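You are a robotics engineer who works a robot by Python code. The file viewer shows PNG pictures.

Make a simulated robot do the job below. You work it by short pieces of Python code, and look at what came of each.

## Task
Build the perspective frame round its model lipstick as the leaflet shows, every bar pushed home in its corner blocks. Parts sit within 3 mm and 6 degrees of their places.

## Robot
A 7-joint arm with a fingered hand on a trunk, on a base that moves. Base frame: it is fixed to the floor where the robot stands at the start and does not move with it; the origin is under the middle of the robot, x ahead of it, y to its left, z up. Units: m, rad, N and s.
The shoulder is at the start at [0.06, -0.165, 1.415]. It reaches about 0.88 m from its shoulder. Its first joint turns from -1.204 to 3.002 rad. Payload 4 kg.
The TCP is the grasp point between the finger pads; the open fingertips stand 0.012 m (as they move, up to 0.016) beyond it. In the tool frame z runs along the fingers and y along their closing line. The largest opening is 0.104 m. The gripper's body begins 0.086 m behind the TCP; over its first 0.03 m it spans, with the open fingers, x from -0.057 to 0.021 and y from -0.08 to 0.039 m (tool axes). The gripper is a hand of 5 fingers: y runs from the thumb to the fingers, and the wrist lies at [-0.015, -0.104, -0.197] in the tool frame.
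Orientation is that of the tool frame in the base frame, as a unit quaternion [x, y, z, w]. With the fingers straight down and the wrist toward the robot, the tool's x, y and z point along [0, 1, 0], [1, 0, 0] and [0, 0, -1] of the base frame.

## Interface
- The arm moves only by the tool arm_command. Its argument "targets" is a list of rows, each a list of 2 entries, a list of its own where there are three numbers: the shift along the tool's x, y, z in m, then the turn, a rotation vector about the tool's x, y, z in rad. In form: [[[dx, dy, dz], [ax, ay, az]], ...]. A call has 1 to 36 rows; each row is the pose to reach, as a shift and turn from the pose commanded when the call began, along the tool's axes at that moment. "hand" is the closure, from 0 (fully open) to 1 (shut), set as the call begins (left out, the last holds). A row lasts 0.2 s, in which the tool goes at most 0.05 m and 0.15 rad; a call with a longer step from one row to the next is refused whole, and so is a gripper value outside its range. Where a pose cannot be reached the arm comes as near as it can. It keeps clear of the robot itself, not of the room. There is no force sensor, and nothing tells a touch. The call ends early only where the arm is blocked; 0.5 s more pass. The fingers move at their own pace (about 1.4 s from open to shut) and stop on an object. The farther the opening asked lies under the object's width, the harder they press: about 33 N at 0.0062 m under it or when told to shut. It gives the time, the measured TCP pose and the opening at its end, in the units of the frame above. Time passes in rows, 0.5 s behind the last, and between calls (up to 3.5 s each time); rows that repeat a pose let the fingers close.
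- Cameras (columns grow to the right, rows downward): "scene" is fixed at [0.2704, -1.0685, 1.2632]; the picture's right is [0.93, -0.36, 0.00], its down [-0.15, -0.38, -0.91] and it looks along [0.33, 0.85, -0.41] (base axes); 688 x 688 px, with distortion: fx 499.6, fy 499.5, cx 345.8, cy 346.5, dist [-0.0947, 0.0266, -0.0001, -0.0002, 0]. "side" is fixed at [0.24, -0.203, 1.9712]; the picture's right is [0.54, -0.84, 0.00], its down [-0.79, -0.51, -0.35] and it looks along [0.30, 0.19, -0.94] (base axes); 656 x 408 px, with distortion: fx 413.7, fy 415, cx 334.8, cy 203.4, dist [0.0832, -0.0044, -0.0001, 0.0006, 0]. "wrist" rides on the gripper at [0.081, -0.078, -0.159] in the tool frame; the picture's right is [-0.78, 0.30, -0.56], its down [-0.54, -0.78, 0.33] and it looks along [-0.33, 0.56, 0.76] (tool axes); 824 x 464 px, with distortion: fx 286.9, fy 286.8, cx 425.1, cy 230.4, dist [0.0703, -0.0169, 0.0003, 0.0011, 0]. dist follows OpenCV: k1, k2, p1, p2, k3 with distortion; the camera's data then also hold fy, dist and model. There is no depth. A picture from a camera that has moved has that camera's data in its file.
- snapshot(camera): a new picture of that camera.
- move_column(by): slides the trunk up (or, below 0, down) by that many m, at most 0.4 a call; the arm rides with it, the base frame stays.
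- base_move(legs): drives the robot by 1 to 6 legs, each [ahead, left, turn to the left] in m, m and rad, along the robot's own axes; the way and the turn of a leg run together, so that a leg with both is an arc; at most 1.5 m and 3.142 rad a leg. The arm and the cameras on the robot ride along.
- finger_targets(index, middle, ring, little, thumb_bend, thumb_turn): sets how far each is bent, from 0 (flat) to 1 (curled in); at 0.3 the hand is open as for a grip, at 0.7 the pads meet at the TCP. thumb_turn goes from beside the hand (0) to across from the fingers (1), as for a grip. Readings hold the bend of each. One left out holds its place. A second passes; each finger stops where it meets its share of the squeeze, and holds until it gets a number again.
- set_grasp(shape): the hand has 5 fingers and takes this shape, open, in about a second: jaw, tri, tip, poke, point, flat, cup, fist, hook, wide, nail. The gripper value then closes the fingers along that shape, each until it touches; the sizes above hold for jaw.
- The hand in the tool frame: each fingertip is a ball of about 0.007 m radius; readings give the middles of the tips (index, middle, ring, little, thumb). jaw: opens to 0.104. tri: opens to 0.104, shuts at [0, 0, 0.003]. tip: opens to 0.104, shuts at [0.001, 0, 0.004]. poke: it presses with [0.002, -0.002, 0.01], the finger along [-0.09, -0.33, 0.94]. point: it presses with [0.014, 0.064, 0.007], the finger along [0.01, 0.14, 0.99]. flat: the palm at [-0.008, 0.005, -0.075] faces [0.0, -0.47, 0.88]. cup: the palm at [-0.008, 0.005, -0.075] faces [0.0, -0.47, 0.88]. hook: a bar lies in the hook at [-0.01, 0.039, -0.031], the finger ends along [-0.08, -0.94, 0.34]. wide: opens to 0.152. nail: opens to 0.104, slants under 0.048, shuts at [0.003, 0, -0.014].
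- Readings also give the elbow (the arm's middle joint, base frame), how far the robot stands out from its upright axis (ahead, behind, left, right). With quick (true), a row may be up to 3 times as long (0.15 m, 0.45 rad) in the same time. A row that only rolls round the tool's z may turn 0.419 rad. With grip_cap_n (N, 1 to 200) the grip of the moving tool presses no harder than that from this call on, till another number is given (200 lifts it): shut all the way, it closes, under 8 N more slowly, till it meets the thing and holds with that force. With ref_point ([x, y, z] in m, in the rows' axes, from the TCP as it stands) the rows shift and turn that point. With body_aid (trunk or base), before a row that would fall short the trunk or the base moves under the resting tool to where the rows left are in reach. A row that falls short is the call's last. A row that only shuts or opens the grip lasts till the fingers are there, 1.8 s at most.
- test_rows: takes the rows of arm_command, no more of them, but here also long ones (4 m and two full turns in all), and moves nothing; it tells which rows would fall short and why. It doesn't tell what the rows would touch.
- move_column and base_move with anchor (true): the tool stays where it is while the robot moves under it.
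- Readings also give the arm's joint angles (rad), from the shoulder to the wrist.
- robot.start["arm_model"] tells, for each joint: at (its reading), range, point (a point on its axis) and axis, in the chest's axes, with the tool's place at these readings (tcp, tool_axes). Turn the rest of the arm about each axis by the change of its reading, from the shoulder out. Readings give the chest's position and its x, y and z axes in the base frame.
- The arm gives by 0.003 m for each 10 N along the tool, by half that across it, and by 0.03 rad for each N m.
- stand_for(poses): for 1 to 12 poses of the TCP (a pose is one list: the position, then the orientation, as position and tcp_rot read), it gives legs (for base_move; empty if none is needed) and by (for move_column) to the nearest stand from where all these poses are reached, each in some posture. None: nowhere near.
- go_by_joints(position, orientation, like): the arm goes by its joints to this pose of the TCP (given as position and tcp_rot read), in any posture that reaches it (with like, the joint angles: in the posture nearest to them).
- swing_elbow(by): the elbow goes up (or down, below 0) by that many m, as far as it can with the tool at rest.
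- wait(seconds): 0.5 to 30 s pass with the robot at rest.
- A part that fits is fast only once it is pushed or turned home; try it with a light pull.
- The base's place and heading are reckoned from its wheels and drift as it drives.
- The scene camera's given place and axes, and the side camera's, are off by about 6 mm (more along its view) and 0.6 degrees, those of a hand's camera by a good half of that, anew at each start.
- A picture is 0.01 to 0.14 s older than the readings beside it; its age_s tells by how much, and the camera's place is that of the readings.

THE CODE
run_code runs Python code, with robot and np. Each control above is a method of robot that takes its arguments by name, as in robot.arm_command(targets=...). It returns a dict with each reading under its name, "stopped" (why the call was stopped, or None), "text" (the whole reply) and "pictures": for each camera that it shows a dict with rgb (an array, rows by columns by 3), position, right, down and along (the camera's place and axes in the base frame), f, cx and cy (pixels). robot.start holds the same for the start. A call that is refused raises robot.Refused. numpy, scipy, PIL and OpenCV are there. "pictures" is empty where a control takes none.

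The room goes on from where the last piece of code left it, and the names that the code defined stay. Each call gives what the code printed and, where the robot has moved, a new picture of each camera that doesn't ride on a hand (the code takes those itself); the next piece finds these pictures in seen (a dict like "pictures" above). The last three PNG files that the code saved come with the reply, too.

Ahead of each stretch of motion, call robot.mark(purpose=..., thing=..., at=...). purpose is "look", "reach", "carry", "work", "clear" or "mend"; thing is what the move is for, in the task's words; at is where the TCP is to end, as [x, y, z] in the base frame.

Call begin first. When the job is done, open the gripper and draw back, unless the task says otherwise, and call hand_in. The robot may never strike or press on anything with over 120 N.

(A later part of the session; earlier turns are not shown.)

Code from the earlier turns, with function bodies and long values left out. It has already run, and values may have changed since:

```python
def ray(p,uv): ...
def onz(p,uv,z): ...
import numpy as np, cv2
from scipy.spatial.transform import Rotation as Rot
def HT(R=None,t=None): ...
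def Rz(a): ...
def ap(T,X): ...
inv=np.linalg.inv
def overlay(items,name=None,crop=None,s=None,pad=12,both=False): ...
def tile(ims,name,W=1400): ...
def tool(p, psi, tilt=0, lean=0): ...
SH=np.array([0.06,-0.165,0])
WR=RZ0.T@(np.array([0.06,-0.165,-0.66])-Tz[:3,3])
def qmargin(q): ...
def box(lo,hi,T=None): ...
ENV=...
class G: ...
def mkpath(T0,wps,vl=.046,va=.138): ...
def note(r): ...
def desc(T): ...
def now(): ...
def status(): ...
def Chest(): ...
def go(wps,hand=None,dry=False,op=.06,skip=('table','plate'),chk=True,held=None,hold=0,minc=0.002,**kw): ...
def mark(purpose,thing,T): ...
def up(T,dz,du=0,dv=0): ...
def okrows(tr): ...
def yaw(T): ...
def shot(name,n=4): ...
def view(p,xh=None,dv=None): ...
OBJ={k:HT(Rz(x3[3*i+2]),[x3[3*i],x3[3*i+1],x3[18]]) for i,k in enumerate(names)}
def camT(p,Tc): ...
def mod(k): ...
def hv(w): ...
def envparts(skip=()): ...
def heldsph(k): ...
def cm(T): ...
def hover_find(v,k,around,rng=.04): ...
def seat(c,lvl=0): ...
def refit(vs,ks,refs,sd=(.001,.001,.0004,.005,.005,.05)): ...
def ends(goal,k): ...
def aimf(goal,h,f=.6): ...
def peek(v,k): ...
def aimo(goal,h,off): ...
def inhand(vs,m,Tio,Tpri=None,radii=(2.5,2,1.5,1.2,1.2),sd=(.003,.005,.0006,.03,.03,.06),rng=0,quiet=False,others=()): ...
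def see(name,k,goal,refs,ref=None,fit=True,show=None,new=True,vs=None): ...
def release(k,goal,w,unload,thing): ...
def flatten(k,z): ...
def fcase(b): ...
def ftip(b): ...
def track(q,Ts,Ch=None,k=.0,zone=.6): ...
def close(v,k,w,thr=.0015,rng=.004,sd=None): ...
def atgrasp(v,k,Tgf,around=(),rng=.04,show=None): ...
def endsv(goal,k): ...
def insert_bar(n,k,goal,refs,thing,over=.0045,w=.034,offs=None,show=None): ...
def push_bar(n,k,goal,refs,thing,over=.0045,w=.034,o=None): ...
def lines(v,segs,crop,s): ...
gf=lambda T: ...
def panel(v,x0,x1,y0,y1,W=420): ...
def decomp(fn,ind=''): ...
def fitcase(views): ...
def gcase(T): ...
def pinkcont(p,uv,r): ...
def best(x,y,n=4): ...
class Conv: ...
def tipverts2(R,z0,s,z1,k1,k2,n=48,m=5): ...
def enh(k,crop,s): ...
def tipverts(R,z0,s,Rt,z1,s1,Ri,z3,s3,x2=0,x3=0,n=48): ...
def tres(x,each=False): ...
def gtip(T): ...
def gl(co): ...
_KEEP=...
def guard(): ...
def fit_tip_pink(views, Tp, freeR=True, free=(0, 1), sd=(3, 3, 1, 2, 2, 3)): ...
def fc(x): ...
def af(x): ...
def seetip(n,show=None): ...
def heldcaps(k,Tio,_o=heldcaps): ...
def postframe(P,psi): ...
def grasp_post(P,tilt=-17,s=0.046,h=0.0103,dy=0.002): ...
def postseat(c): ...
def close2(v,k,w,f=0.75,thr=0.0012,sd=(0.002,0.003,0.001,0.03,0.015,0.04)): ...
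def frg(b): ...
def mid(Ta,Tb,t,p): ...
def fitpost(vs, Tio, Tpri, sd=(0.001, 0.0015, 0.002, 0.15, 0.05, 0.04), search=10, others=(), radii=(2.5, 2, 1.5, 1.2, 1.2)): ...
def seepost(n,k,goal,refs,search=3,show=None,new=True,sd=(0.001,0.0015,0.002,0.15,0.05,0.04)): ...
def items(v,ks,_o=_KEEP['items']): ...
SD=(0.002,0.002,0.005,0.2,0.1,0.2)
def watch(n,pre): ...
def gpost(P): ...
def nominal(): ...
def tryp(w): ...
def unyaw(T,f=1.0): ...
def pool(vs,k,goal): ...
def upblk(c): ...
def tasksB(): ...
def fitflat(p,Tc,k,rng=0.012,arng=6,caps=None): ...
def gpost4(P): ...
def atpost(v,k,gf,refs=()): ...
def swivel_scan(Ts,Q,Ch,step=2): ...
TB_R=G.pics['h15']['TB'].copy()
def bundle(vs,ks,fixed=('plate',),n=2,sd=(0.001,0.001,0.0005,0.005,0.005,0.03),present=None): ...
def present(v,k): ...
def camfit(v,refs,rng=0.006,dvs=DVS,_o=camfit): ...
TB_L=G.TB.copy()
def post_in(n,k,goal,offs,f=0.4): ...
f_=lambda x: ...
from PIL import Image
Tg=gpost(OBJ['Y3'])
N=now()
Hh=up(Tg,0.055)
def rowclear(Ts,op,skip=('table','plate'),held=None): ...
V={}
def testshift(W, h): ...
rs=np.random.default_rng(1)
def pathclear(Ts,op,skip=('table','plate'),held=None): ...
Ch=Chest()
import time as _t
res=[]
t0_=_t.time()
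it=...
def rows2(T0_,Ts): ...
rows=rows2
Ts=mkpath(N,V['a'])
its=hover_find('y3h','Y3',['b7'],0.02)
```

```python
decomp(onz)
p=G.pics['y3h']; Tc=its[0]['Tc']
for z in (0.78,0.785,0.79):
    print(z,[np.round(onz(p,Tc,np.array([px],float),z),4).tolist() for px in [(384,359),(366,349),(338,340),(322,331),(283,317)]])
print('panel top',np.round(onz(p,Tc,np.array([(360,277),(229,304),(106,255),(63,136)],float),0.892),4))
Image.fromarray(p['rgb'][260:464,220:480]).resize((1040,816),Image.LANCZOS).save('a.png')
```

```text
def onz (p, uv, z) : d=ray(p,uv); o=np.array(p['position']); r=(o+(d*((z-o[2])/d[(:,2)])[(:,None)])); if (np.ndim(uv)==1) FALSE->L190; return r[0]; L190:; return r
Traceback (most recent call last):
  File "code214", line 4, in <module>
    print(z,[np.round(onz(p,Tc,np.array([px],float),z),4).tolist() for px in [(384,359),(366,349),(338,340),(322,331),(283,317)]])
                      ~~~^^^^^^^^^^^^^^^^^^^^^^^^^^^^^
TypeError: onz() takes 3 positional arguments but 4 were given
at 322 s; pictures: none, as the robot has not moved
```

```python
decomp(ray); decomp(camT); decomp(view)
def onzT(p,Tc,uv,z):
    Tb=camT(p)
    d=ray(p,np.array(uv,float))@Tb[:3,:3]@Tc[:3,:3].T
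    o=Tc[:3,3]
    return o+d*((z-o[2])/d[:,2])[:,None]
for z in (0.78,0.785,0.79):
    print(z,np.round(onzT(p,Tc,[(384,359),(366,349),(338,340),(322,331),(283,317)],z),4).tolist())
print('panel top',np.round(onzT(p,Tc,[(360,277),(229,304),(106,255),(63,136)],0.892),4))
print('check',np.round(onzT(p,Tc,[(264,230),(252,247)],G.zt+0.0156),4),OBJ['Y3'][:3,3])
Image.fromarray(p['rgb'][260:464,220:480]).resize((1040,816),Image.LANCZOS).save('a.png')
```

```text
def ray (p, uv) : uv=np.array(uv,float).reshape(-1,1,2); n=cv2.undistortPointsIter(uv,camK(p),np.array(p['dist']),None,None,(3, 50, 1e-09)).reshape(-1,2); d=(np.c_[(n,np.ones(len(n)))]@camR(p).T); return (d/np.linalg.norm(d,axis=1)[(:,None)])
def camT (p, Tc) : q=dict(p); q['position']=Tc[(:3,3)]; _=Tc[(:3,:3)].T; q['right']=_0; q['down']=_1; q['along']=_2; return q
def view (p, xh=None, dv=None) : Tt=((inv(p['TB'])@TC(p))@inv(MOUNT)); if dv NONE->L120; Tt=(Tt@dT(dv)); L120:; if xh NOT_NONE->L198; return (Tt,((Tt@MOUNT)@dT(G.xh))); L198:; return (?,(?@?(?,xh)))
Traceback (most recent call last):
  File "code215", line 8, in <module>
    print(z,np.round(onzT(p,Tc,[(384,359),(366,349),(338,340),(322,331),(283,317)],z),4).tolist())
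                     ~~~~^^^^^^^^^^^^^^^^^^^^^^^^^^^^^^^^^^^^^^^^^^^^^^^^^^^^^^^^^^^^
  File "code215", line 3, in onzT
    Tb=camT(p)
TypeError: camT() missing 1 required positional argument: 'Tc'
at 322 s; pictures: none, as the robot has not moved
```

```python
def onzT(p,Tc,uv,z): return onz(camT(p,Tc),np.array(uv,float),z)
for z in (0.78,0.785,0.79):
    print(z,np.round(onzT(p,Tc,[(384,359),(366,349),(338,340),(322,331),(283,317)],z),4).tolist())
print('panel top',np.round(onzT(p,Tc,[(360,277),(229,304),(106,255),(63,136)],0.892),4))
print('check',np.round(onzT(p,Tc,[(264,230),(252,247)],G.zt+0.0156),4),OBJ['Y3'][:3,3])
Image.fromarray(p['rgb'][260:464,220:480]).resize((1040,816),Image.LANCZOS).save('a.png')
```

```text
0.78 [[0.1725, -0.8683, 0.78], [0.1872, -0.8696, 0.78], [0.2075, -0.8679, 0.78], [0.2198, -0.8691, 0.78], [0.2461, -0.8678, 0.78]]
0.785 [[0.1738, -0.8675, 0.785], [0.1881, -0.8688, 0.785], [0.208, -0.8671, 0.785], [0.22, -0.8683, 0.785], [0.2457, -0.867, 0.785]]
0.79 [[0.1751, -0.8667, 0.79], [0.1891, -0.8679, 0.79], [0.2085, -0.8663, 0.79], [0.2202, -0.8675, 0.79], [0.2453, -0.8662, 0.79]]
panel top [[ 0.2215 -0.8725  0.892 ]
 [ 0.2525 -0.8479  0.892 ]
 [ 0.2847 -0.848   0.892 ]
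 [ 0.3165 -0.8729  0.892 ]]
check [[ 0.2899 -0.9168  0.7754]
 [ 0.289  -0.902   0.7754]] [ 0.2253 -0.9095  0.7676]
at 322 s; pictures: a.png
```

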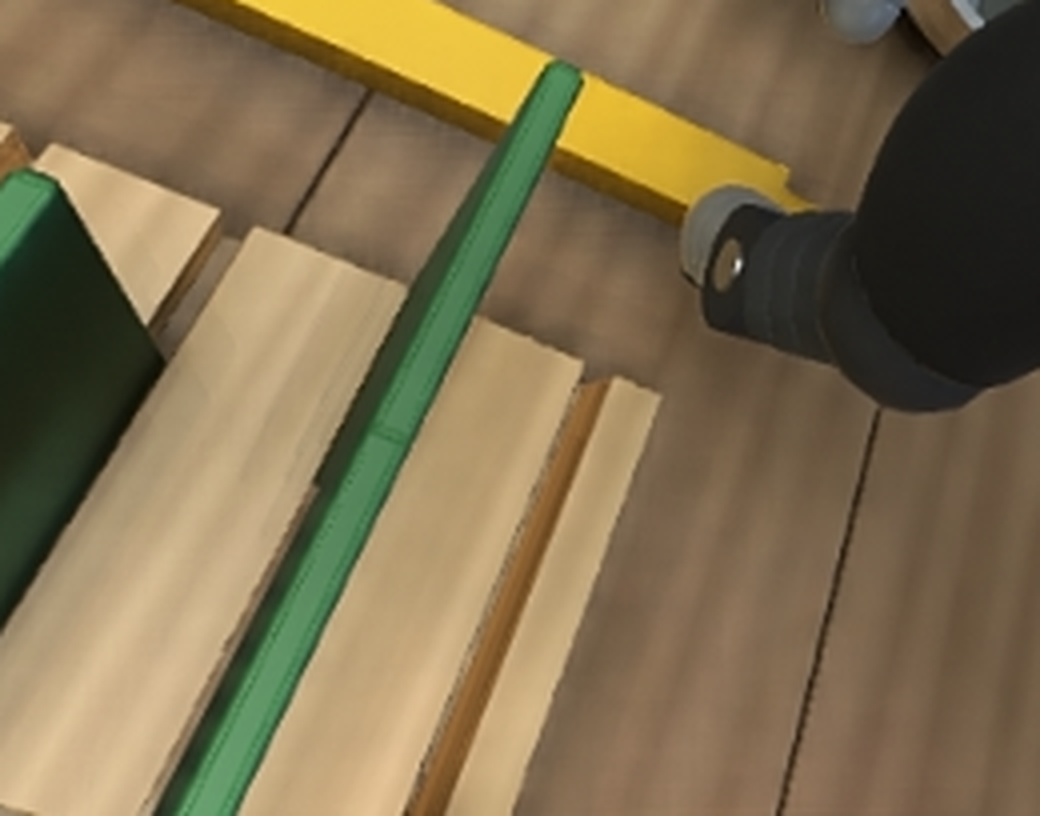

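```python
ENV['rack']=box((0.171,-0.868,G.zt),(0.335,-0.69,0.79))
ENV['green']=box((0.2175,-0.873,G.zt),(0.322,-0.69,0.892))
envparts(skip=('tip','case'))
Tg=gpost(OBJ['Y3'])
G.off0=np.array([-0.0010,0.0002,-0.0028])   # part of the offset is the lag after the long move
A=cm(Tg); print(desc(A))
go([(up(A,0.02),0.01,0.5),(A,0,0.25)],hand=hv(0.026),op=0.026,skip=('table','plate','o_Y3'),hold=1,minc=0.0)
ok=atgrasp('y3g','Y3',gpost,['b7'],0.01,show='a.png'); print(ok)
Image.fromarray(G.pics['y3g']['rgb']).save('b.png')
```

```text
[ 0.1836 -0.912   0.7757] psi -89.6 tilt -10.0 lean -0.0
  rows 5 hand [('rack', 0.006), ('lens', 0.01), ('o_b7', 0.019)] arm [('green', 0.058)] marg 0.25 D 0.32..0.348 q2max -0.04 q6max -1.65 qend [-0.5 -0.1  1.3  2.2 -0.2 -1.6  1.4]
t323.1 [ 0.1845 -0.9104  0.775 ] psi -89.8 tilt -10.0 lean 0.0 | err mm [ 0.9  1.6 -0.7] deg [ 0.02 -0.05 -0.17] | w 0.0256 q [-0.61 -0.03  1.17  2.15 -0.1  -1.67  1.58] elb [-0.18 -0.82  0.91] zc 1.188 
  moved [0.45 1.7  0.  ] [0.   0.   0.31] 226/282 tool-cmd [ 0.8   3.48 -1.51] to go (tool) [-1.6  1.8  1. ] [-0.  -0.2 -0.4]
True
at 323 s; pictures: scene, side, a.png, b.png
```

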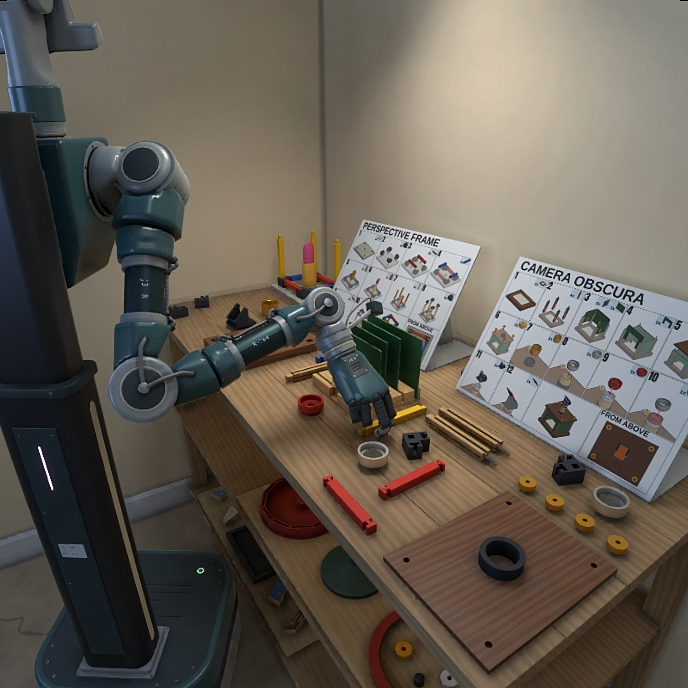

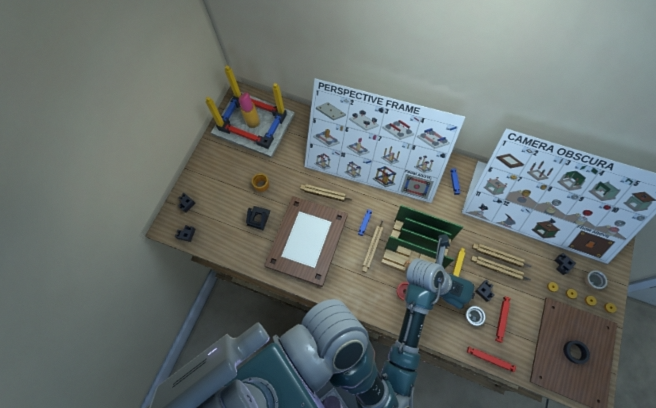

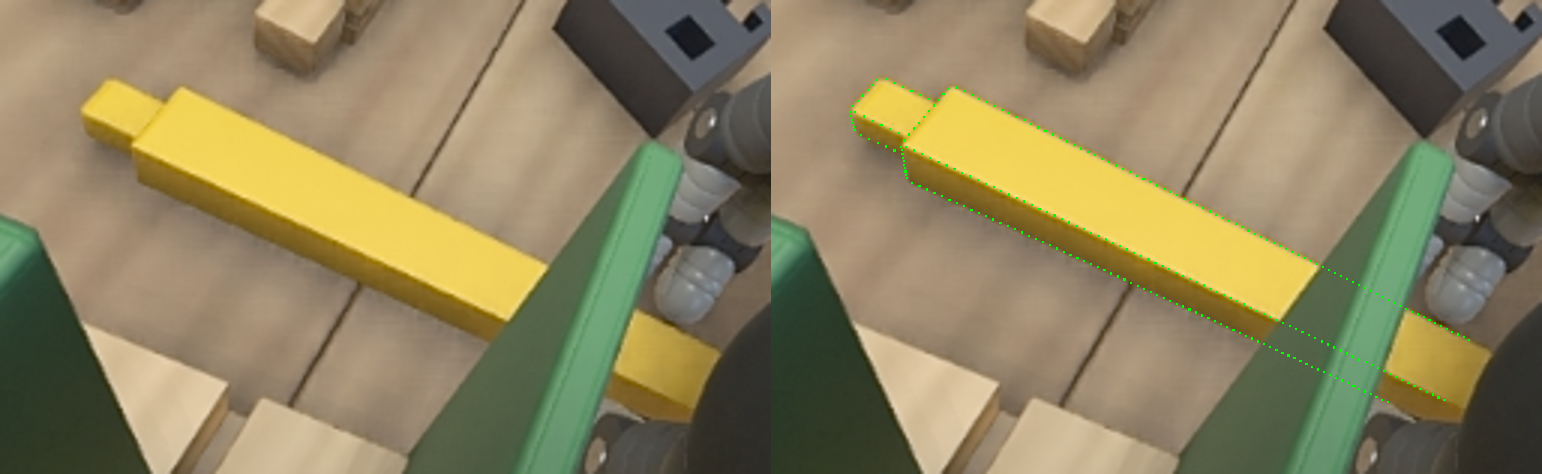

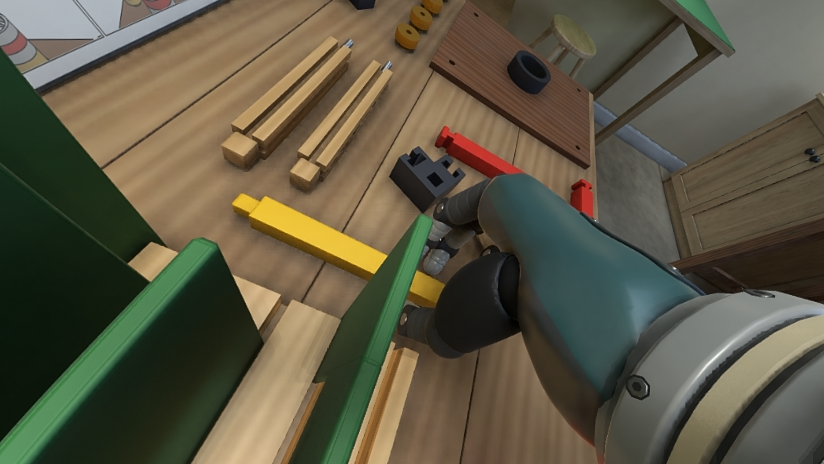

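```python
it=close2('y3c','Y3',0.0062)
note(robot.finger_targets(little=1.0)); status()
shot('y3f'); G.Tio,it=inhand('y3f',mod('Y3'),G.Tio,G.Tpri,sd=G.sd,rng=0.004)
print(np.round(G.Tio[:3,3]*1000,1))
Image.fromarray(G.pics['y3f']['rgb']).save('b.png')
N=now()
goal=postseat('FR'); print(goal[:3,3],yaw(goal))
for a in (0,90,180,270):
    T=goal@HT(Rz(a))@inv(G.Tio); print(a,desc(T))
```

```text
inhand ['y3c'] d mm [-0.3  1.9 -0.1] deg [1.6 0.1 0.2] sd [0.29 0.31 0.65] [0.28 0.46 0.23] 227 209 0.08
t324.8 [ 0.1837 -0.9129  0.7742] psi -89.3 tilt -10.0 lean 0.1 | err mm [ 1.1  0.5 -0.5] deg [ 0.17 -0.17 -0.08] | w 0.0133 q [-0.61 -0.03  1.17  2.15 -0.1  -1.66  1.58] elb [-0.18 -0.82  0.91] zc 1.188 
t325.7 [ 0.1836 -0.9129  0.7743] psi -89.3 tilt -10.1 lean 0.1 | err mm [ 1.   0.4 -0.4] deg [ 0.16 -0.28 -0.08] | w 0.0085 q [-0.61 -0.03  1.17  2.15 -0.1  -1.66  1.58] elb [-0.18 -0.82  0.91] zc 1.188 
  inhand ['y3f'] d mm [-1.3  3.3 -0.5] deg [4.4 0.1 2. ] sd [0.28 0.32 0.66] [0.29 0.45 0.24] 227 211 0.073
[39.5  2.2 12.1]
[ 0.4075 -0.2193  0.8671] -1.7947046475994812
0 [ 0.4024 -0.2209  0.9081] psi 92.9 tilt 80.1 lean 1.2
90 [ 0.409  -0.2244  0.9081] psi -177.1 tilt 80.1 lean 1.2
180 [ 0.4125 -0.2177  0.9081] psi -87.1 tilt 80.1 lean 1.2
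270 [ 0.4059 -0.2143  0.9081] psi 2.9 tilt 80.1 lean 1.2
at 326 s; pictures: scene, side, b.png
```

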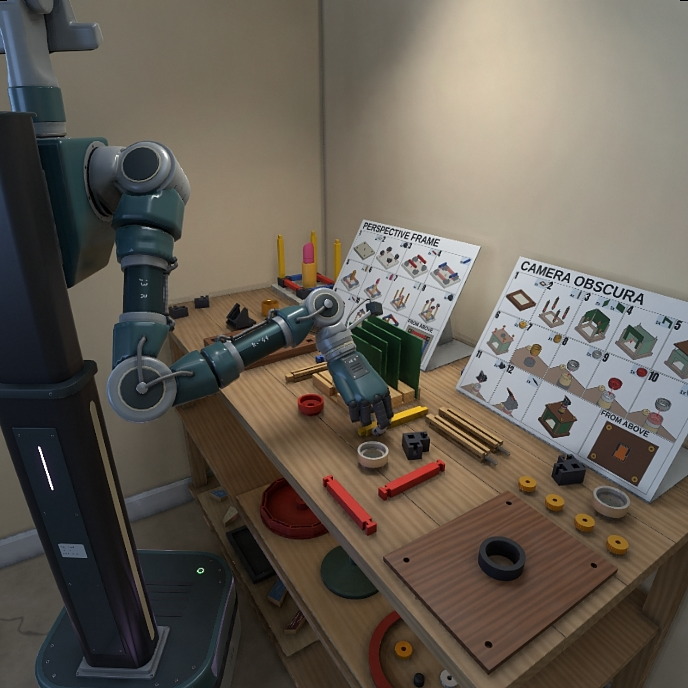

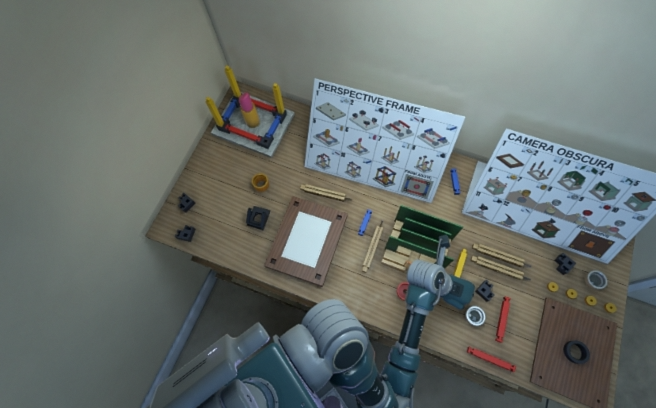

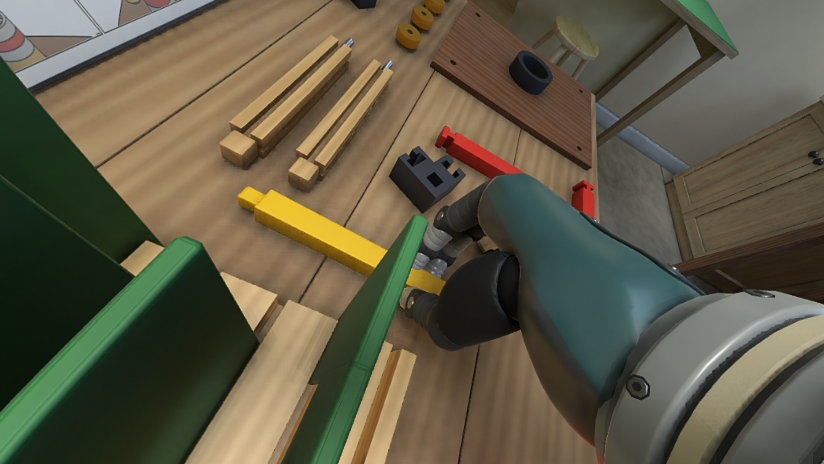

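```python
r=G.r
print({k:v for k,v in r.items() if k not in('pictures','text')})
print(r['text'])
tips=np.array(r[[k for k in r if 'tip' in k][0]])
Tm=G.meas
tt=ap(inv(Tm),tips) if abs(tips).max()>0.3 else tips
print('tool',np.round(tt*1000,1)); print('post',np.round(ap(inv(G.Tio),tt)*1000,1))
tile([G.pics[v]['rgb'][190:370,330:540] for v in ('y3g','y3c','y3f')],'a.png') if False else Image.fromarray(np.hstack([G.pics[v]['rgb'][200:370,350:520] for v in ('y3g','y3c','y3f')])).resize((1785,595),Image.LANCZOS).save('a.png')
```

```text
{'stopped': None, 't': 325.7, 'position': [0.6083, -0.3544, 0.7743], 'tcp_rot': [0.989, 0.116, 0.087, -0.011], 'gripper_width': 0.0085, 'shape': 'fingers', 'bend': [0.68, 0.67, 0.98, 1.0, 0.65, 1.0], 'fingertips': [[0.0058, 0.0118, 0.003], [-0.0098, 0.0119, 0.0033], [-0.0239, -0.0068, -0.0596], [-0.0354, -0.0096, -0.0673], [-0.0006, -0.0109, 0.0012]], 'joint angles': [-0.611, -0.033, 1.169, 2.152, -0.098, -1.66, 1.578], 'elbow': [0.2327, -0.3442, 0.9064], 'trunk travel left (down, up)': [-0.684, 0.226], 'robot x, y, heading': [0.1098, -0.1605, 1.245], 'stands out': [0.24, 0.24, 0.24, 0.565], 'chest position': [0.1114, -0.1673, 1.1883], 'chest axes': [[0.3229, 0.9464, 0.0009], [-0.9464, 0.3229, 0.0027], [0.0022, -0.0017, 1.0]]}
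t: 325.7
position: [0.6083, -0.3544, 0.7743]
tcp_rot: [0.989, 0.116, 0.087, -0.011]
gripper_width: 0.0085
shape: fingers
bend: [0.68, 0.67, 0.98, 1.0, 0.65, 1.0]
fingertips: [[0.0058, 0.0118, 0.003], [-0.0098, 0.0119, 0.0033], [-0.0239, -0.0068, -0.0596], [-0.0354, -0.0096, -0.0673], [-0.0006, -0.0109, 0.0012]]
joint angles: [-0.611, -0.033, 1.169, 2.152, -0.098, -1.66, 1.578]
elbow: [0.2327, -0.3442, 0.9064]
trunk travel left (down, up): [-0.684, 0.226]
robot x, y, heading: [0.1098, -0.1605, 1.245]
stands out: [0.24, 0.24, 0.24, 0.565]
chest position: [0.1114, -0.1673, 1.1883]
chest axes: [[0.3229, 0.9464, 0.0009], [-0.9464, 0.3229, 0.0027], [0.0022, -0.0017, 1.0]]
tool [[  5.8  11.8   3. ]
 [ -9.8  11.9   3.3]
 [-23.9  -6.8 -59.6]
 [-35.4  -9.6 -67.3]
 [ -0.6 -10.9   1.2]]
post [[ -4.   10.   34.6]
 [ -1.1  10.7  49.9]
 [-58.9 -12.3  75. ]
 [-64.3 -15.3  87.7]
 [ -2.8 -12.5  41.6]]
at 326 s; pictures: a.png
```

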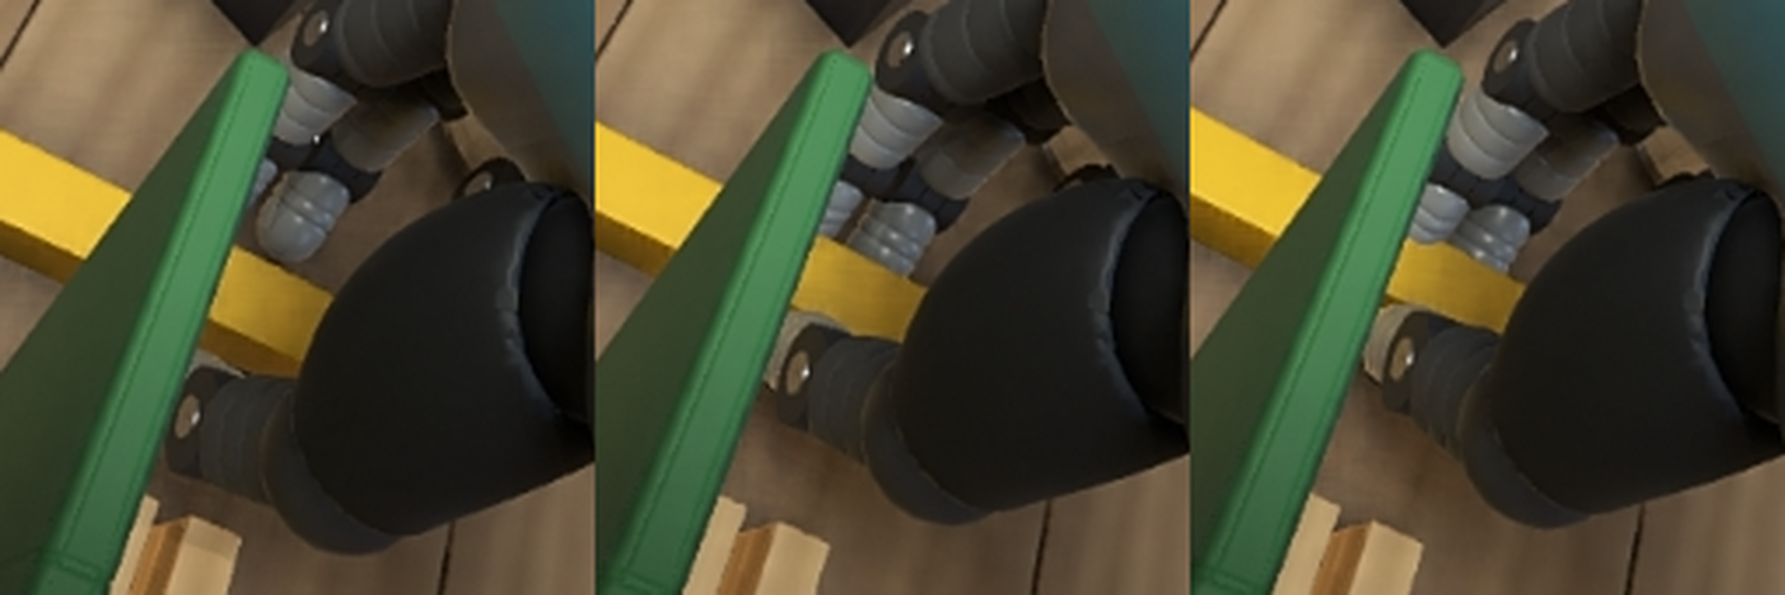

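```python
G.TB=TB_R
LR=inv(TB_R)@TB_L     # pose known on the frame side -> the same pose in right-side coordinates
N=now()
Tp=LR@up(goal,0.022)@inv(G.Tio)
W=[(up(N,0.09,0.0,-0.012),0.04,0.8),(tool([.235,-.935,.935],-62,-10),0.06,1),(tool([.32,-.70,.95],5,-3),0.1,1),(tool([.325,-.48,.94],48,26),0.1,1),(LR@tool([.37,-.30,.95],84,70),0.05,1),(up(Tp,0.012),0.01,0.6),(Tp,0,0.3)]
Ts=go(W,dry=True,op=0.012,held=heldsph('Y3'),skip=('table','plate','o_Y3'))
rowclear(Ts,0.012,('table','plate','o_Y3'),heldsph('Y3'))
swivel_scan(Ts,track(G.q,Ts,Chest()),Chest())
```

```text
rows 33 hand [('o_b4', 0.01), ('o_b4y', 0.01), ('wpost2', 0.012)] arm [('green', 0.07)] marg -0.11 D 0.30..0.481 q2max 2.61 q6max -1.15 qend [-1.3  2.6  0.3  1.6 -0.  -1.2  1.2]
  test: every row is in reach
fingertips at the last pose, as now bent (base frame): [[0.658, 0.378, 0.923], [0.661, 0.379, 0.937], [0.609, 0.345, 0.963], [0.604, 0.342, 0.975], [0.664, 0.356, 0.93]]
    1 [ 0.1826 -0.9153  0.7891] psi -89.3 tilt -9.8 lean -0.1 [('wpost2', 0.012)]
    6 [ 0.2288 -0.9243  0.9229] psi -64.4 tilt -9.7 lean -0.2 [('green', 0.018)]
    32 [ 0.392  -0.2236  0.94  ] psi 93.4 tilt 79.9 lean 1.1 [('o_b4', 0.019)]
    33 [ 0.3926 -0.2223  0.9301] psi 93.5 tilt 80.1 lean 1.2 [('o_b4', 0.01)]
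   [ 0.18 -0.92  0.79] pred [-0.18 -0.83  0.91] worst 0.064 green [-0.13 -0.69  0.85]
   [ 0.19 -0.92  0.86] pred [-0.16 -0.85  0.92] worst 0.089 table [-0.12 -0.75  0.86]
   [ 0.22 -0.93  0.91] pred [-0.14 -0.88  0.94] worst 0.068 table [-0.08 -0.78  0.87]
   [ 0.24 -0.91  0.93] pred [-0.12 -0.9   0.95] worst 0.066 table [-0.06 -0.79  0.88]
   [ 0.26 -0.86  0.94] pred [-0.1  -0.91  0.96] worst 0.063 table [-0.04 -0.79  0.88]
   [ 0.28 -0.81  0.94] pred [-0.07 -0.91  0.96] worst 0.062 table [-0.02 -0.79  0.88]
   [ 0.3  -0.75  0.95] pred [-0.04 -0.92  0.97] worst 0.077 table [-0.01 -0.82  0.9 ]
   [ 0.31 -0.69  0.95] pred [ 0.01 -0.92  0.99] worst 0.077 table [ 0.02 -0.81  0.9 ]
   [ 0.32 -0.62  0.95] pred [ 0.06 -0.91  1.02] worst 0.093 redring [ 0.05 -0.82  0.92]
   [ 0.32 -0.56  0.94] pred [ 0.13 -0.89  1.06] worst 0.083 green [ 0.09 -0.81  0.94]
   [ 0.33 -0.49  0.94] pred [ 0.19 -0.84  1.14] worst 0.066 green [ 0.15 -0.82  1.  ]
   [ 0.34 -0.44  0.94] pred [ 0.23 -0.75  1.26] worst 0.151 green [ 0.22 -0.79  1.12]
   [ 0.34 -0.38  0.95] pred [ 0.24 -0.66  1.29] worst 0.177 green [ 0.24 -0.74  1.15]
   [ 0.35 -0.33  0.95] pred [ 0.23 -0.6   1.3 ] worst 0.182 holder [ 0.25 -0.69  1.17]
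   [ 0.37 -0.29  0.95] pred [ 0.22 -0.55  1.29] worst 0.153 holder [ 0.25 -0.64  1.19]
   [ 0.39 -0.24  0.94] pred [ 0.21 -0.51  1.28] worst 0.122 holder [ 0.25 -0.61  1.17]
   [ 0.39 -0.22  0.93] pred [ 0.21 -0.5   1.26] worst 0.1 holder [ 0.25 -0.6   1.16]
at 326 s; pictures: scene, side
```

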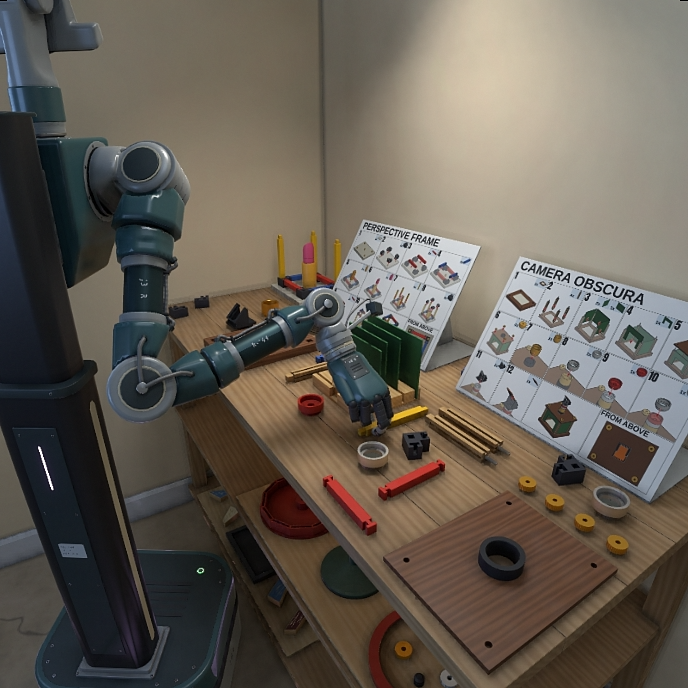

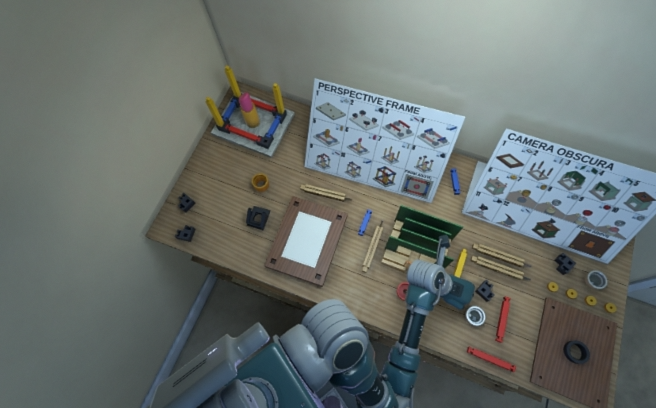

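```python
Ch=Chest(); res=[]; hs_=heldsph('Y3'); t0_=_t.time()
for it in range(300):
    b=[rs.uniform(.28,.35),rs.uniform(-.74,-.66),rs.uniform(.925,.945),rs.uniform(-45,10),rs.uniform(-12,5)]
    a=[rs.uniform(.28,.36),rs.uniform(-.56,-.46),rs.uniform(.85,.92),rs.uniform(0,50),rs.uniform(0,35)]
    c=[rs.uniform(.33,.38),rs.uniform(-.36,-.28),rs.uniform(.92,.945),rs.uniform(60,88),rs.uniform(55,78)]
    W=[(up(N,0.10,0.0,-0.014),0.04,0.8),(tool([.235,-.935,.94],-66,-10),0.06,1),(tool(b[:3],b[3],b[4]),0.1,1),(tool(a[:3],a[3],a[4]),0.1,1),(tool(c[:3],c[3],c[4]),0.05,1),(up(Tp,0.010),0.01,0.6),(Tp,0,0.3)]
    Ts=mkpath(N,W)
    if len(Ts)>36: continue
    H=pathclear(Ts[2:-2],0.012,('table','plate','o_Y3'),hs_)
    if min(H.values())<0.017: continue
    Q=track(G.q,Ts,Ch)
    res.append((Q[:,1].max(),len(Ts),min(qmargin(q) for q in Q),b,a,c,W,Q[-1]))
    if _t.time()-t0_>60: break
res.sort(key=lambda r:r[0]); print(it,len(res))
for r in res[:8]: print('%.2f'%r[0],r[1],'%.2f'%r[2],*[np.round(x,2) for x in r[3:6]],np.round(r[7],1))
```

```text
248 154
1.05 35 0.07 [ 0.28 -0.68  0.93 -9.77 -5.61] [ 0.31 -0.47  0.89  9.51  5.98] [ 0.35 -0.33  0.93 73.78 62.18] [ 0.7  0.9 -0.9  1.6 -0.4 -0.9  0.1]
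1.05 35 0.11 [  0.3   -0.68   0.94 -13.3  -11.58] [ 0.29 -0.47  0.85 14.16  2.89] [ 0.35 -0.35  0.93 85.49 69.98] [ 0.6  0.8 -0.8  1.6 -0.4 -0.9 -0. ]
1.06 36 0.10 [ 0.29 -0.67  0.93  2.33 -4.48] [ 0.3  -0.5   0.87 35.85  1.34] [ 0.36 -0.3   0.93 61.74 69.3 ] [ 0.7  0.9 -0.9  1.6 -0.4 -0.9  0.1]
1.08 36 0.09 [ 0.29 -0.68  0.94  3.61 -1.41] [ 0.29 -0.53  0.86 36.74  2.68] [ 0.35 -0.35  0.94 65.98 67.09] [ 0.6  0.8 -0.8  1.6 -0.4 -0.9 -0. ]
1.09 36 0.11 [  0.35  -0.7    0.94 -25.1   -7.66] [ 0.33 -0.54  0.86 22.91  0.  ] [ 0.35 -0.31  0.93 60.46 66.89] [ 0.7  0.9 -1.   1.6 -0.4 -0.9  0.1]
1.10 35 0.11 [ 0.31 -0.72  0.94  3.42 -0.38] [ 0.29 -0.54  0.87 10.44  7.73] [ 0.36 -0.31  0.93 82.99 63.68] [ 0.6  0.8 -0.8  1.6 -0.4 -0.9 -0. ]
1.10 36 0.10 [ 0.29 -0.68  0.94  7.58 -1.45] [ 0.31 -0.55  0.86 18.4   7.99] [ 0.38 -0.34  0.92 64.38 55.71] [ 0.6  0.8 -0.8  1.6 -0.4 -0.9  0. ]
1.10 34 0.11 [ 0.33 -0.69  0.94 -7.66 -4.  ] [ 0.3  -0.52  0.87 10.59  4.58] [ 0.34 -0.33  0.94 85.52 60.66] [ 0.6  0.8 -0.8  1.6 -0.4 -0.9 -0.1]
at 326 s; pictures: none, as the robot has not moved
```

```python
W=[(up(N,0.10,0.0,-0.014),0.04,0.8),(tool([.235,-.935,.94],-66,-10),0.06,1),(tool([.32,-.69,.942],-8,-5),0.1,1),(tool([.305,-.52,.87],20,6),0.1,1),(tool([.35,-.33,.935],82,62),0.05,1),(up(Tp,0.010),0.01,0.6),(Tp,0,0.3)]
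Ts=go(W,dry=True,op=0.012,held=hs_,skip=('table','plate','o_Y3'))
rowclear(Ts,0.012,('table','plate','o_Y3'),hs_)
Q=track(G.q,Ts,Ch); swivel_scan(Ts,Q,Ch)
assert len(Ts)<=36 and Q[:,1].max()<1.3
mark('carry','yellow post',LR@goal@inv(G.Tio))
go(W,op=0.012,held=hs_,skip=('table','plate','o_Y3'))
G.TB=TB_L
G.Tpri=G.Tio.copy()
refs=['plate','b1','b4','b5','b6','R1','R2','B1','B2','Y1','Y2','Y4']
G.crop=(110,70,450,320); G.cs=2.5
st=seepost('y3a','Y3',goal,refs,search=5,show='a.png',sd=SD)
Image.fromarray(G.pics['y3a']['rgb']).save('b.png')
```

```text
rows 34 hand [('o_b4', 0.01), ('o_b4y', 0.01), ('wpost2', 0.012)] arm [('green', 0.041)] marg 0.11 D 0.29..0.481 q2max 1.13 q6max -0.87 qend [ 0.6  0.8 -0.8  1.6 -0.4 -0.9 -0. ]
  test: every row is in reach
fingertips at the last pose, as now bent (base frame): [[0.658, 0.378, 0.923], [0.661, 0.379, 0.937], [0.609, 0.345, 0.963], [0.604, 0.342, 0.975], [0.664, 0.356, 0.93]]
    1 [ 0.1826 -0.9153  0.7888] psi -89.3 tilt -9.8 lean -0.1 [('wpost2', 0.012)]
    33 [ 0.3915 -0.2249  0.9389] psi 93.2 tilt 79.6 lean 1.1 [('o_b4', 0.018)]
    34 [ 0.3926 -0.2223  0.9301] psi 93.5 tilt 80.1 lean 1.2 [('o_b4', 0.01)]
   [ 0.18 -0.92  0.79] pred [-0.18 -0.83  0.91] worst 0.063 green [-0.13 -0.69  0.85]
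   [ 0.18 -0.92  0.86] pred [-0.16 -0.85  0.92] worst 0.066 table [-0.09 -0.71  0.85]
   [ 0.21 -0.93  0.91] pred [-0.13 -0.89  0.94] worst 0.067 table [-0.07 -0.78  0.87]
   [ 0.24 -0.9   0.94] pred [-0.11 -0.9   0.95] worst 0.065 table [-0.05 -0.8   0.88]
   [ 0.27 -0.84  0.94] pred [-0.08 -0.9   0.95] worst 0.061 table [-0.03 -0.79  0.88]
   [ 0.29 -0.78  0.94] pred [-0.05 -0.91  0.96] worst 0.059 table [-0.01 -0.78  0.88]
   [ 0.31 -0.71  0.94] pred [-0.01 -0.91  0.97] worst 0.071 table [-0.   -0.8   0.89]
   [ 0.31 -0.63  0.92] pred [ 0.04 -0.9   0.98] worst 0.063 table [ 0.02 -0.77  0.89]
   [ 0.31 -0.55  0.89] pred [ 0.1  -0.87  1.01] worst 0.071 table [ 0.04 -0.78  0.9 ]
   [ 0.31 -0.5   0.89] pred [ 0.15 -0.84  1.03] worst 0.068 green [ 0.07 -0.78  0.91]
   [ 0.32 -0.46  0.89] pred [ 0.18 -0.81  1.04] worst 0.058 green [ 0.11 -0.77  0.94]
   [ 0.33 -0.42  0.9 ] pred [ 0.19 -0.78  1.03] worst 0.048 green [ 0.12 -0.75  0.93]
   [ 0.34 -0.38  0.92] pred [ 0.19 -0.75  1.02] worst 0.042 green [ 0.12 -0.73  0.93]
   [ 0.35 -0.34  0.93] pred [ 0.2  -0.73  1.02] worst 0.038 green [ 0.13 -0.71  0.93]
   [ 0.36 -0.31  0.93] pred [ 0.2  -0.71  1.01] worst 0.035 green [ 0.13 -0.7   0.93]
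   [ 0.38 -0.27  0.94] pred [ 0.2  -0.69  1.  ] worst 0.033 green [ 0.13 -0.67  0.93]
   [ 0.39 -0.22  0.94] pred [ 0.19 -0.66  1.  ] worst 0.038 green [ 0.14 -0.65  0.93]
  rows 34 hand [('o_b4', 0.01), ('o_b4y', 0.01), ('wpost2', 0.012)] arm [('green', 0.041)] marg 0.11 D 0.29..0.481 q2max 1.13 q6max -0.87 qend [ 0.6  0.8 -0.8  1.6 -0.4 -0.9 -0. ]
t333.5 [ 0.3931 -0.2204  0.9296] psi 93.6 tilt 79.9 lean 1.3 | err mm [ 0.5  1.9 -0.5] deg [-0.2   0.15  0.04] | w 0.0082 q [ 0.59  0.82 -0.79  1.63 -0.41 -0.87 -0.04] elb [ 0.19 -0.66  0.99] zc 1.189 
  y3a foot-goal [ 0.96 -2.13 18.13] [-2.55 -0.1  -2.05] | tool-cmd [ 0.13  2.08 -4.08] | in hand [0.7 1.  0.1] [-2.1 -0.1 -2.1] sd [0.34 0.59 0.27] 233/251 cam 1802/2404
at 334 s; pictures: scene, side, a.png, b.png
```

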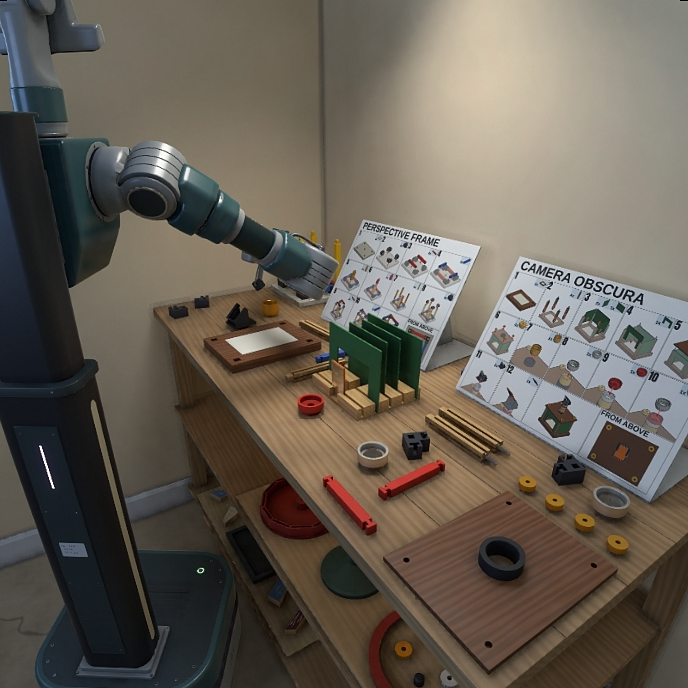

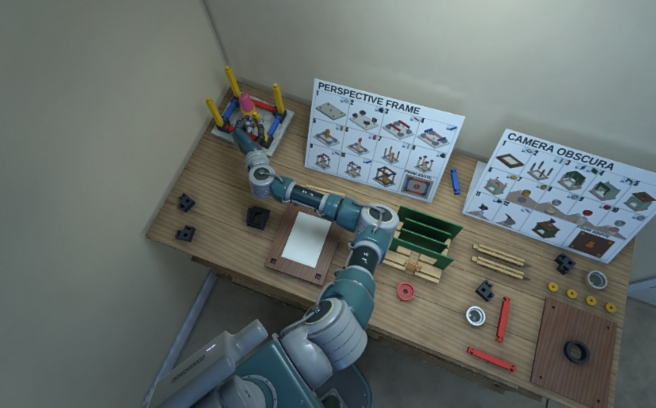

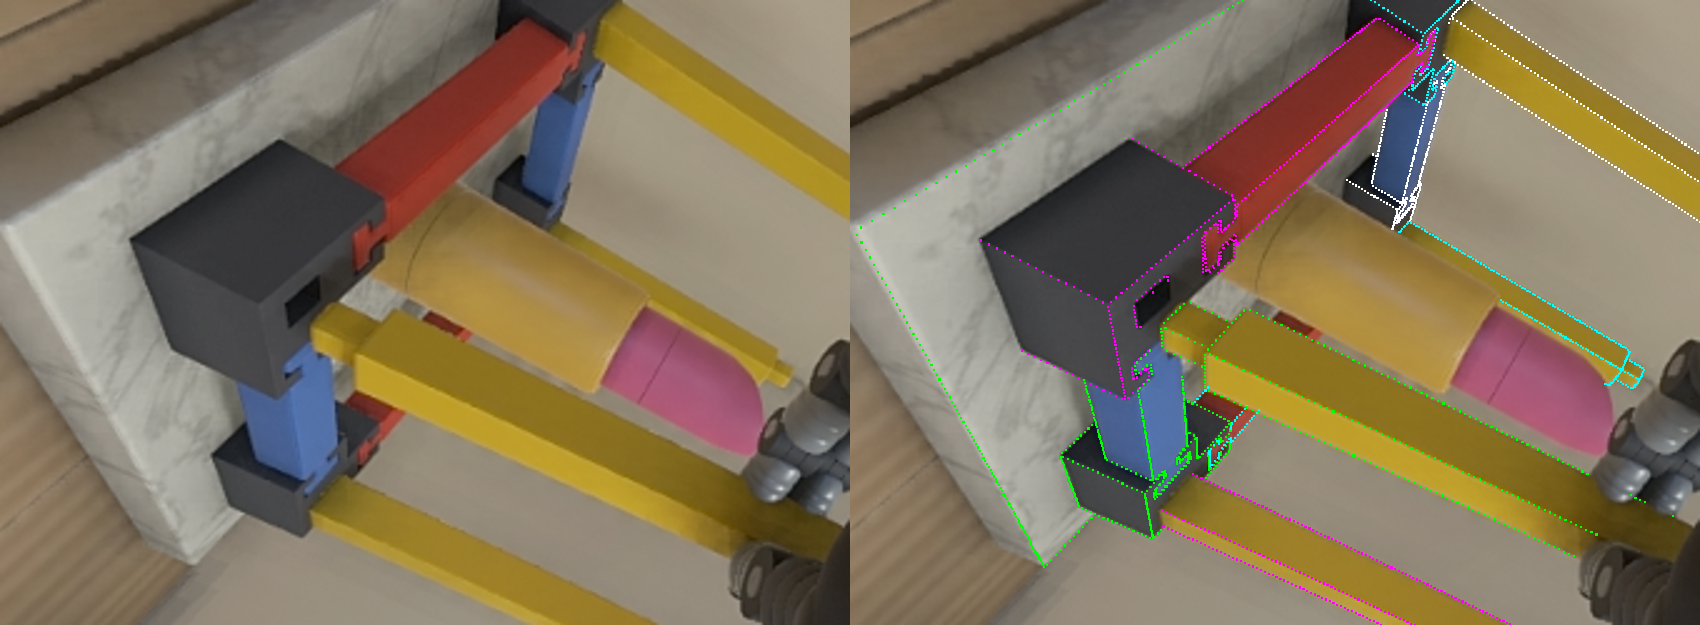

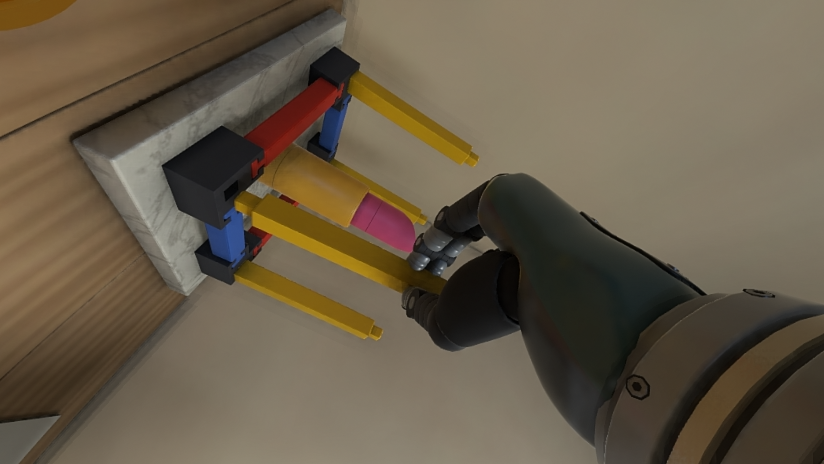

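```python
mark('work','yellow post',goal@inv(G.Tio))
offs=[G.tc.copy()]
go([(aimo(goal,0.0152,[0.0,1.2,-3.9]),0,0.15)],chk=False,hold=1,quiet=True)
st=seepost('y3b','Y3',goal,refs,search=0,show='a.png',sd=SD)
offs.append(G.tc.copy())
pool(['y3a','y3b'],'Y3',goal); status()
```

```text
y3b foot-goal [ 0.22  0.11 15.14] [-0.01  0.14  0.2 ] | tool-cmd [ 0.22  1.12 -4.21] | in hand [1.  1.2 0.3] [-2.3  0.2 -2.1] sd [0.34 0.59 0.28] 230/251 cam 1762/2372
  pooled [1.  1.2 0.2] [-2.3  0.2 -2.1] foot [ 0.28  0.16 15.03] [0.02 0.13 0.17]
t334.5 [ 0.4025 -0.2218  0.9243] psi 95.1 tilt 80.3 lean -1.3 | err mm [ 0.7  1.5 -2.7] deg [-0.05 -0.15  0.13] | w 0.0082 q [ 0.55  0.84 -0.77  1.64 -0.47 -0.81  0.04] elb [ 0.19 -0.66  0.99] zc 1.189
at 334 s; pictures: scene, side, a.png
```

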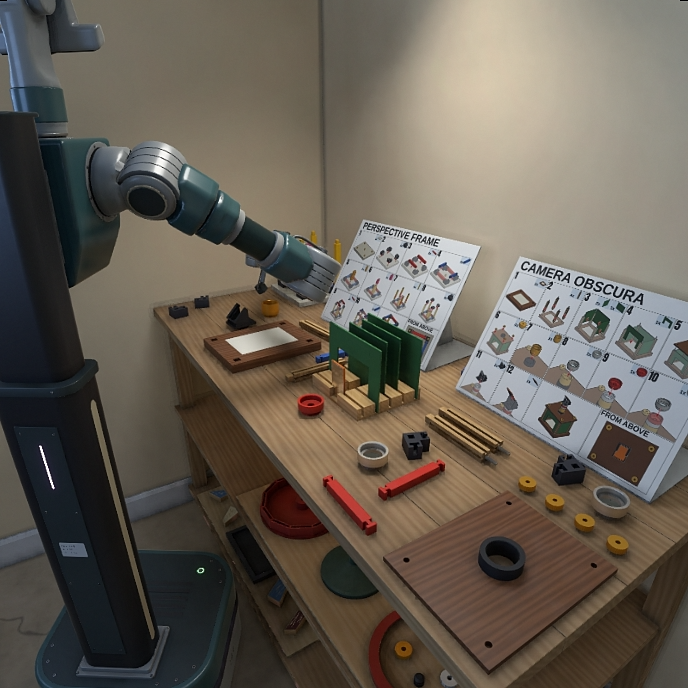

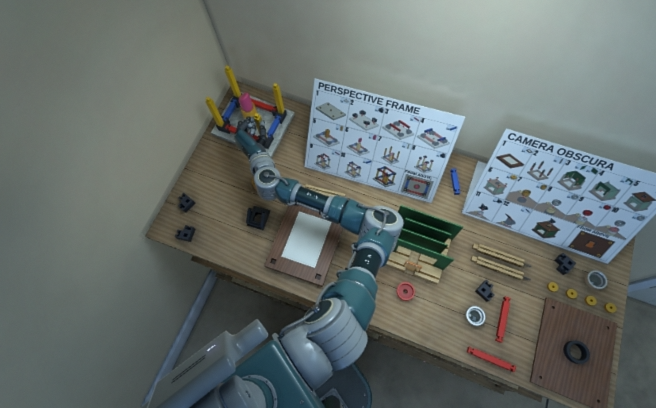

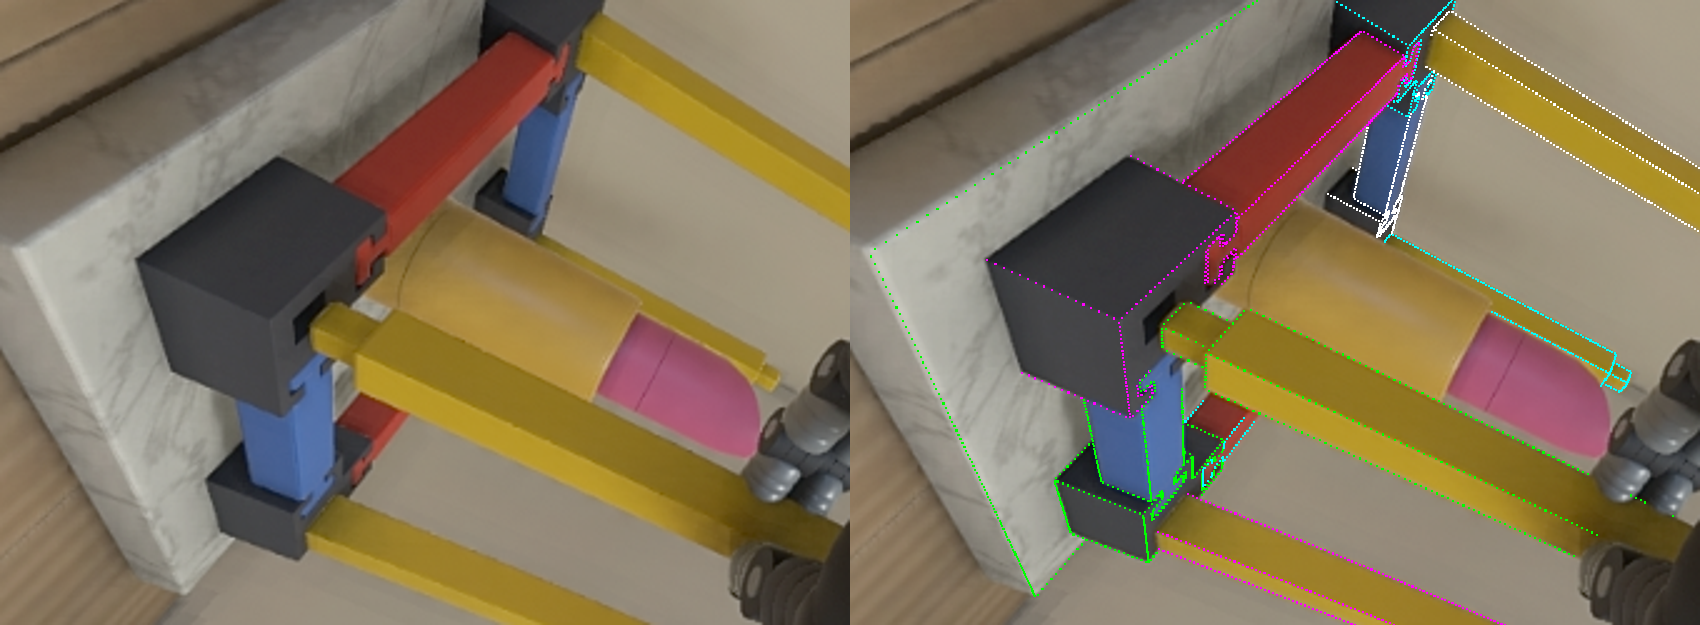

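```python
ok=post_in('y3i','Y3',goal,[[0.2,1.0,-4.2],[0.2,1.0,-4.2]]); print(ok)
```

```text
y3ia foot-goal [0.62 0.37 9.99] [ 0.49 -0.52 -0.03] | tool-cmd [-0.66  0.35 -3.12] | in hand [ 1.2  1.3 -0.2] [-1.8 -0.5 -2.3] sd [0.43 0.74 0.28] 232/238 cam 1731/2352
t337.4 [ 0.4024 -0.2207  0.9115] psi 95.0 tilt 80.4 lean -1.4 | err mm [0.9 2.7 3.9] deg [ 0.02 -0.32  0.04] | w 0.0083 q [ 0.52  0.82 -0.76  1.61 -0.53 -0.78  0.08] elb [ 0.19 -0.67  0.99] zc 1.189 
  y3ib foot-goal [1.44 0.89 0.39] [ 0.73 -0.88  0.01] | tool-cmd [0.3  0.86 0.42] | in hand [0.3 0.9 0.3] [-1.6 -0.6 -2.2] sd [0.42 0.73 0.28] 217/225 cam 1684/2324
True
at 337 s; pictures: scene, side, a.png
```

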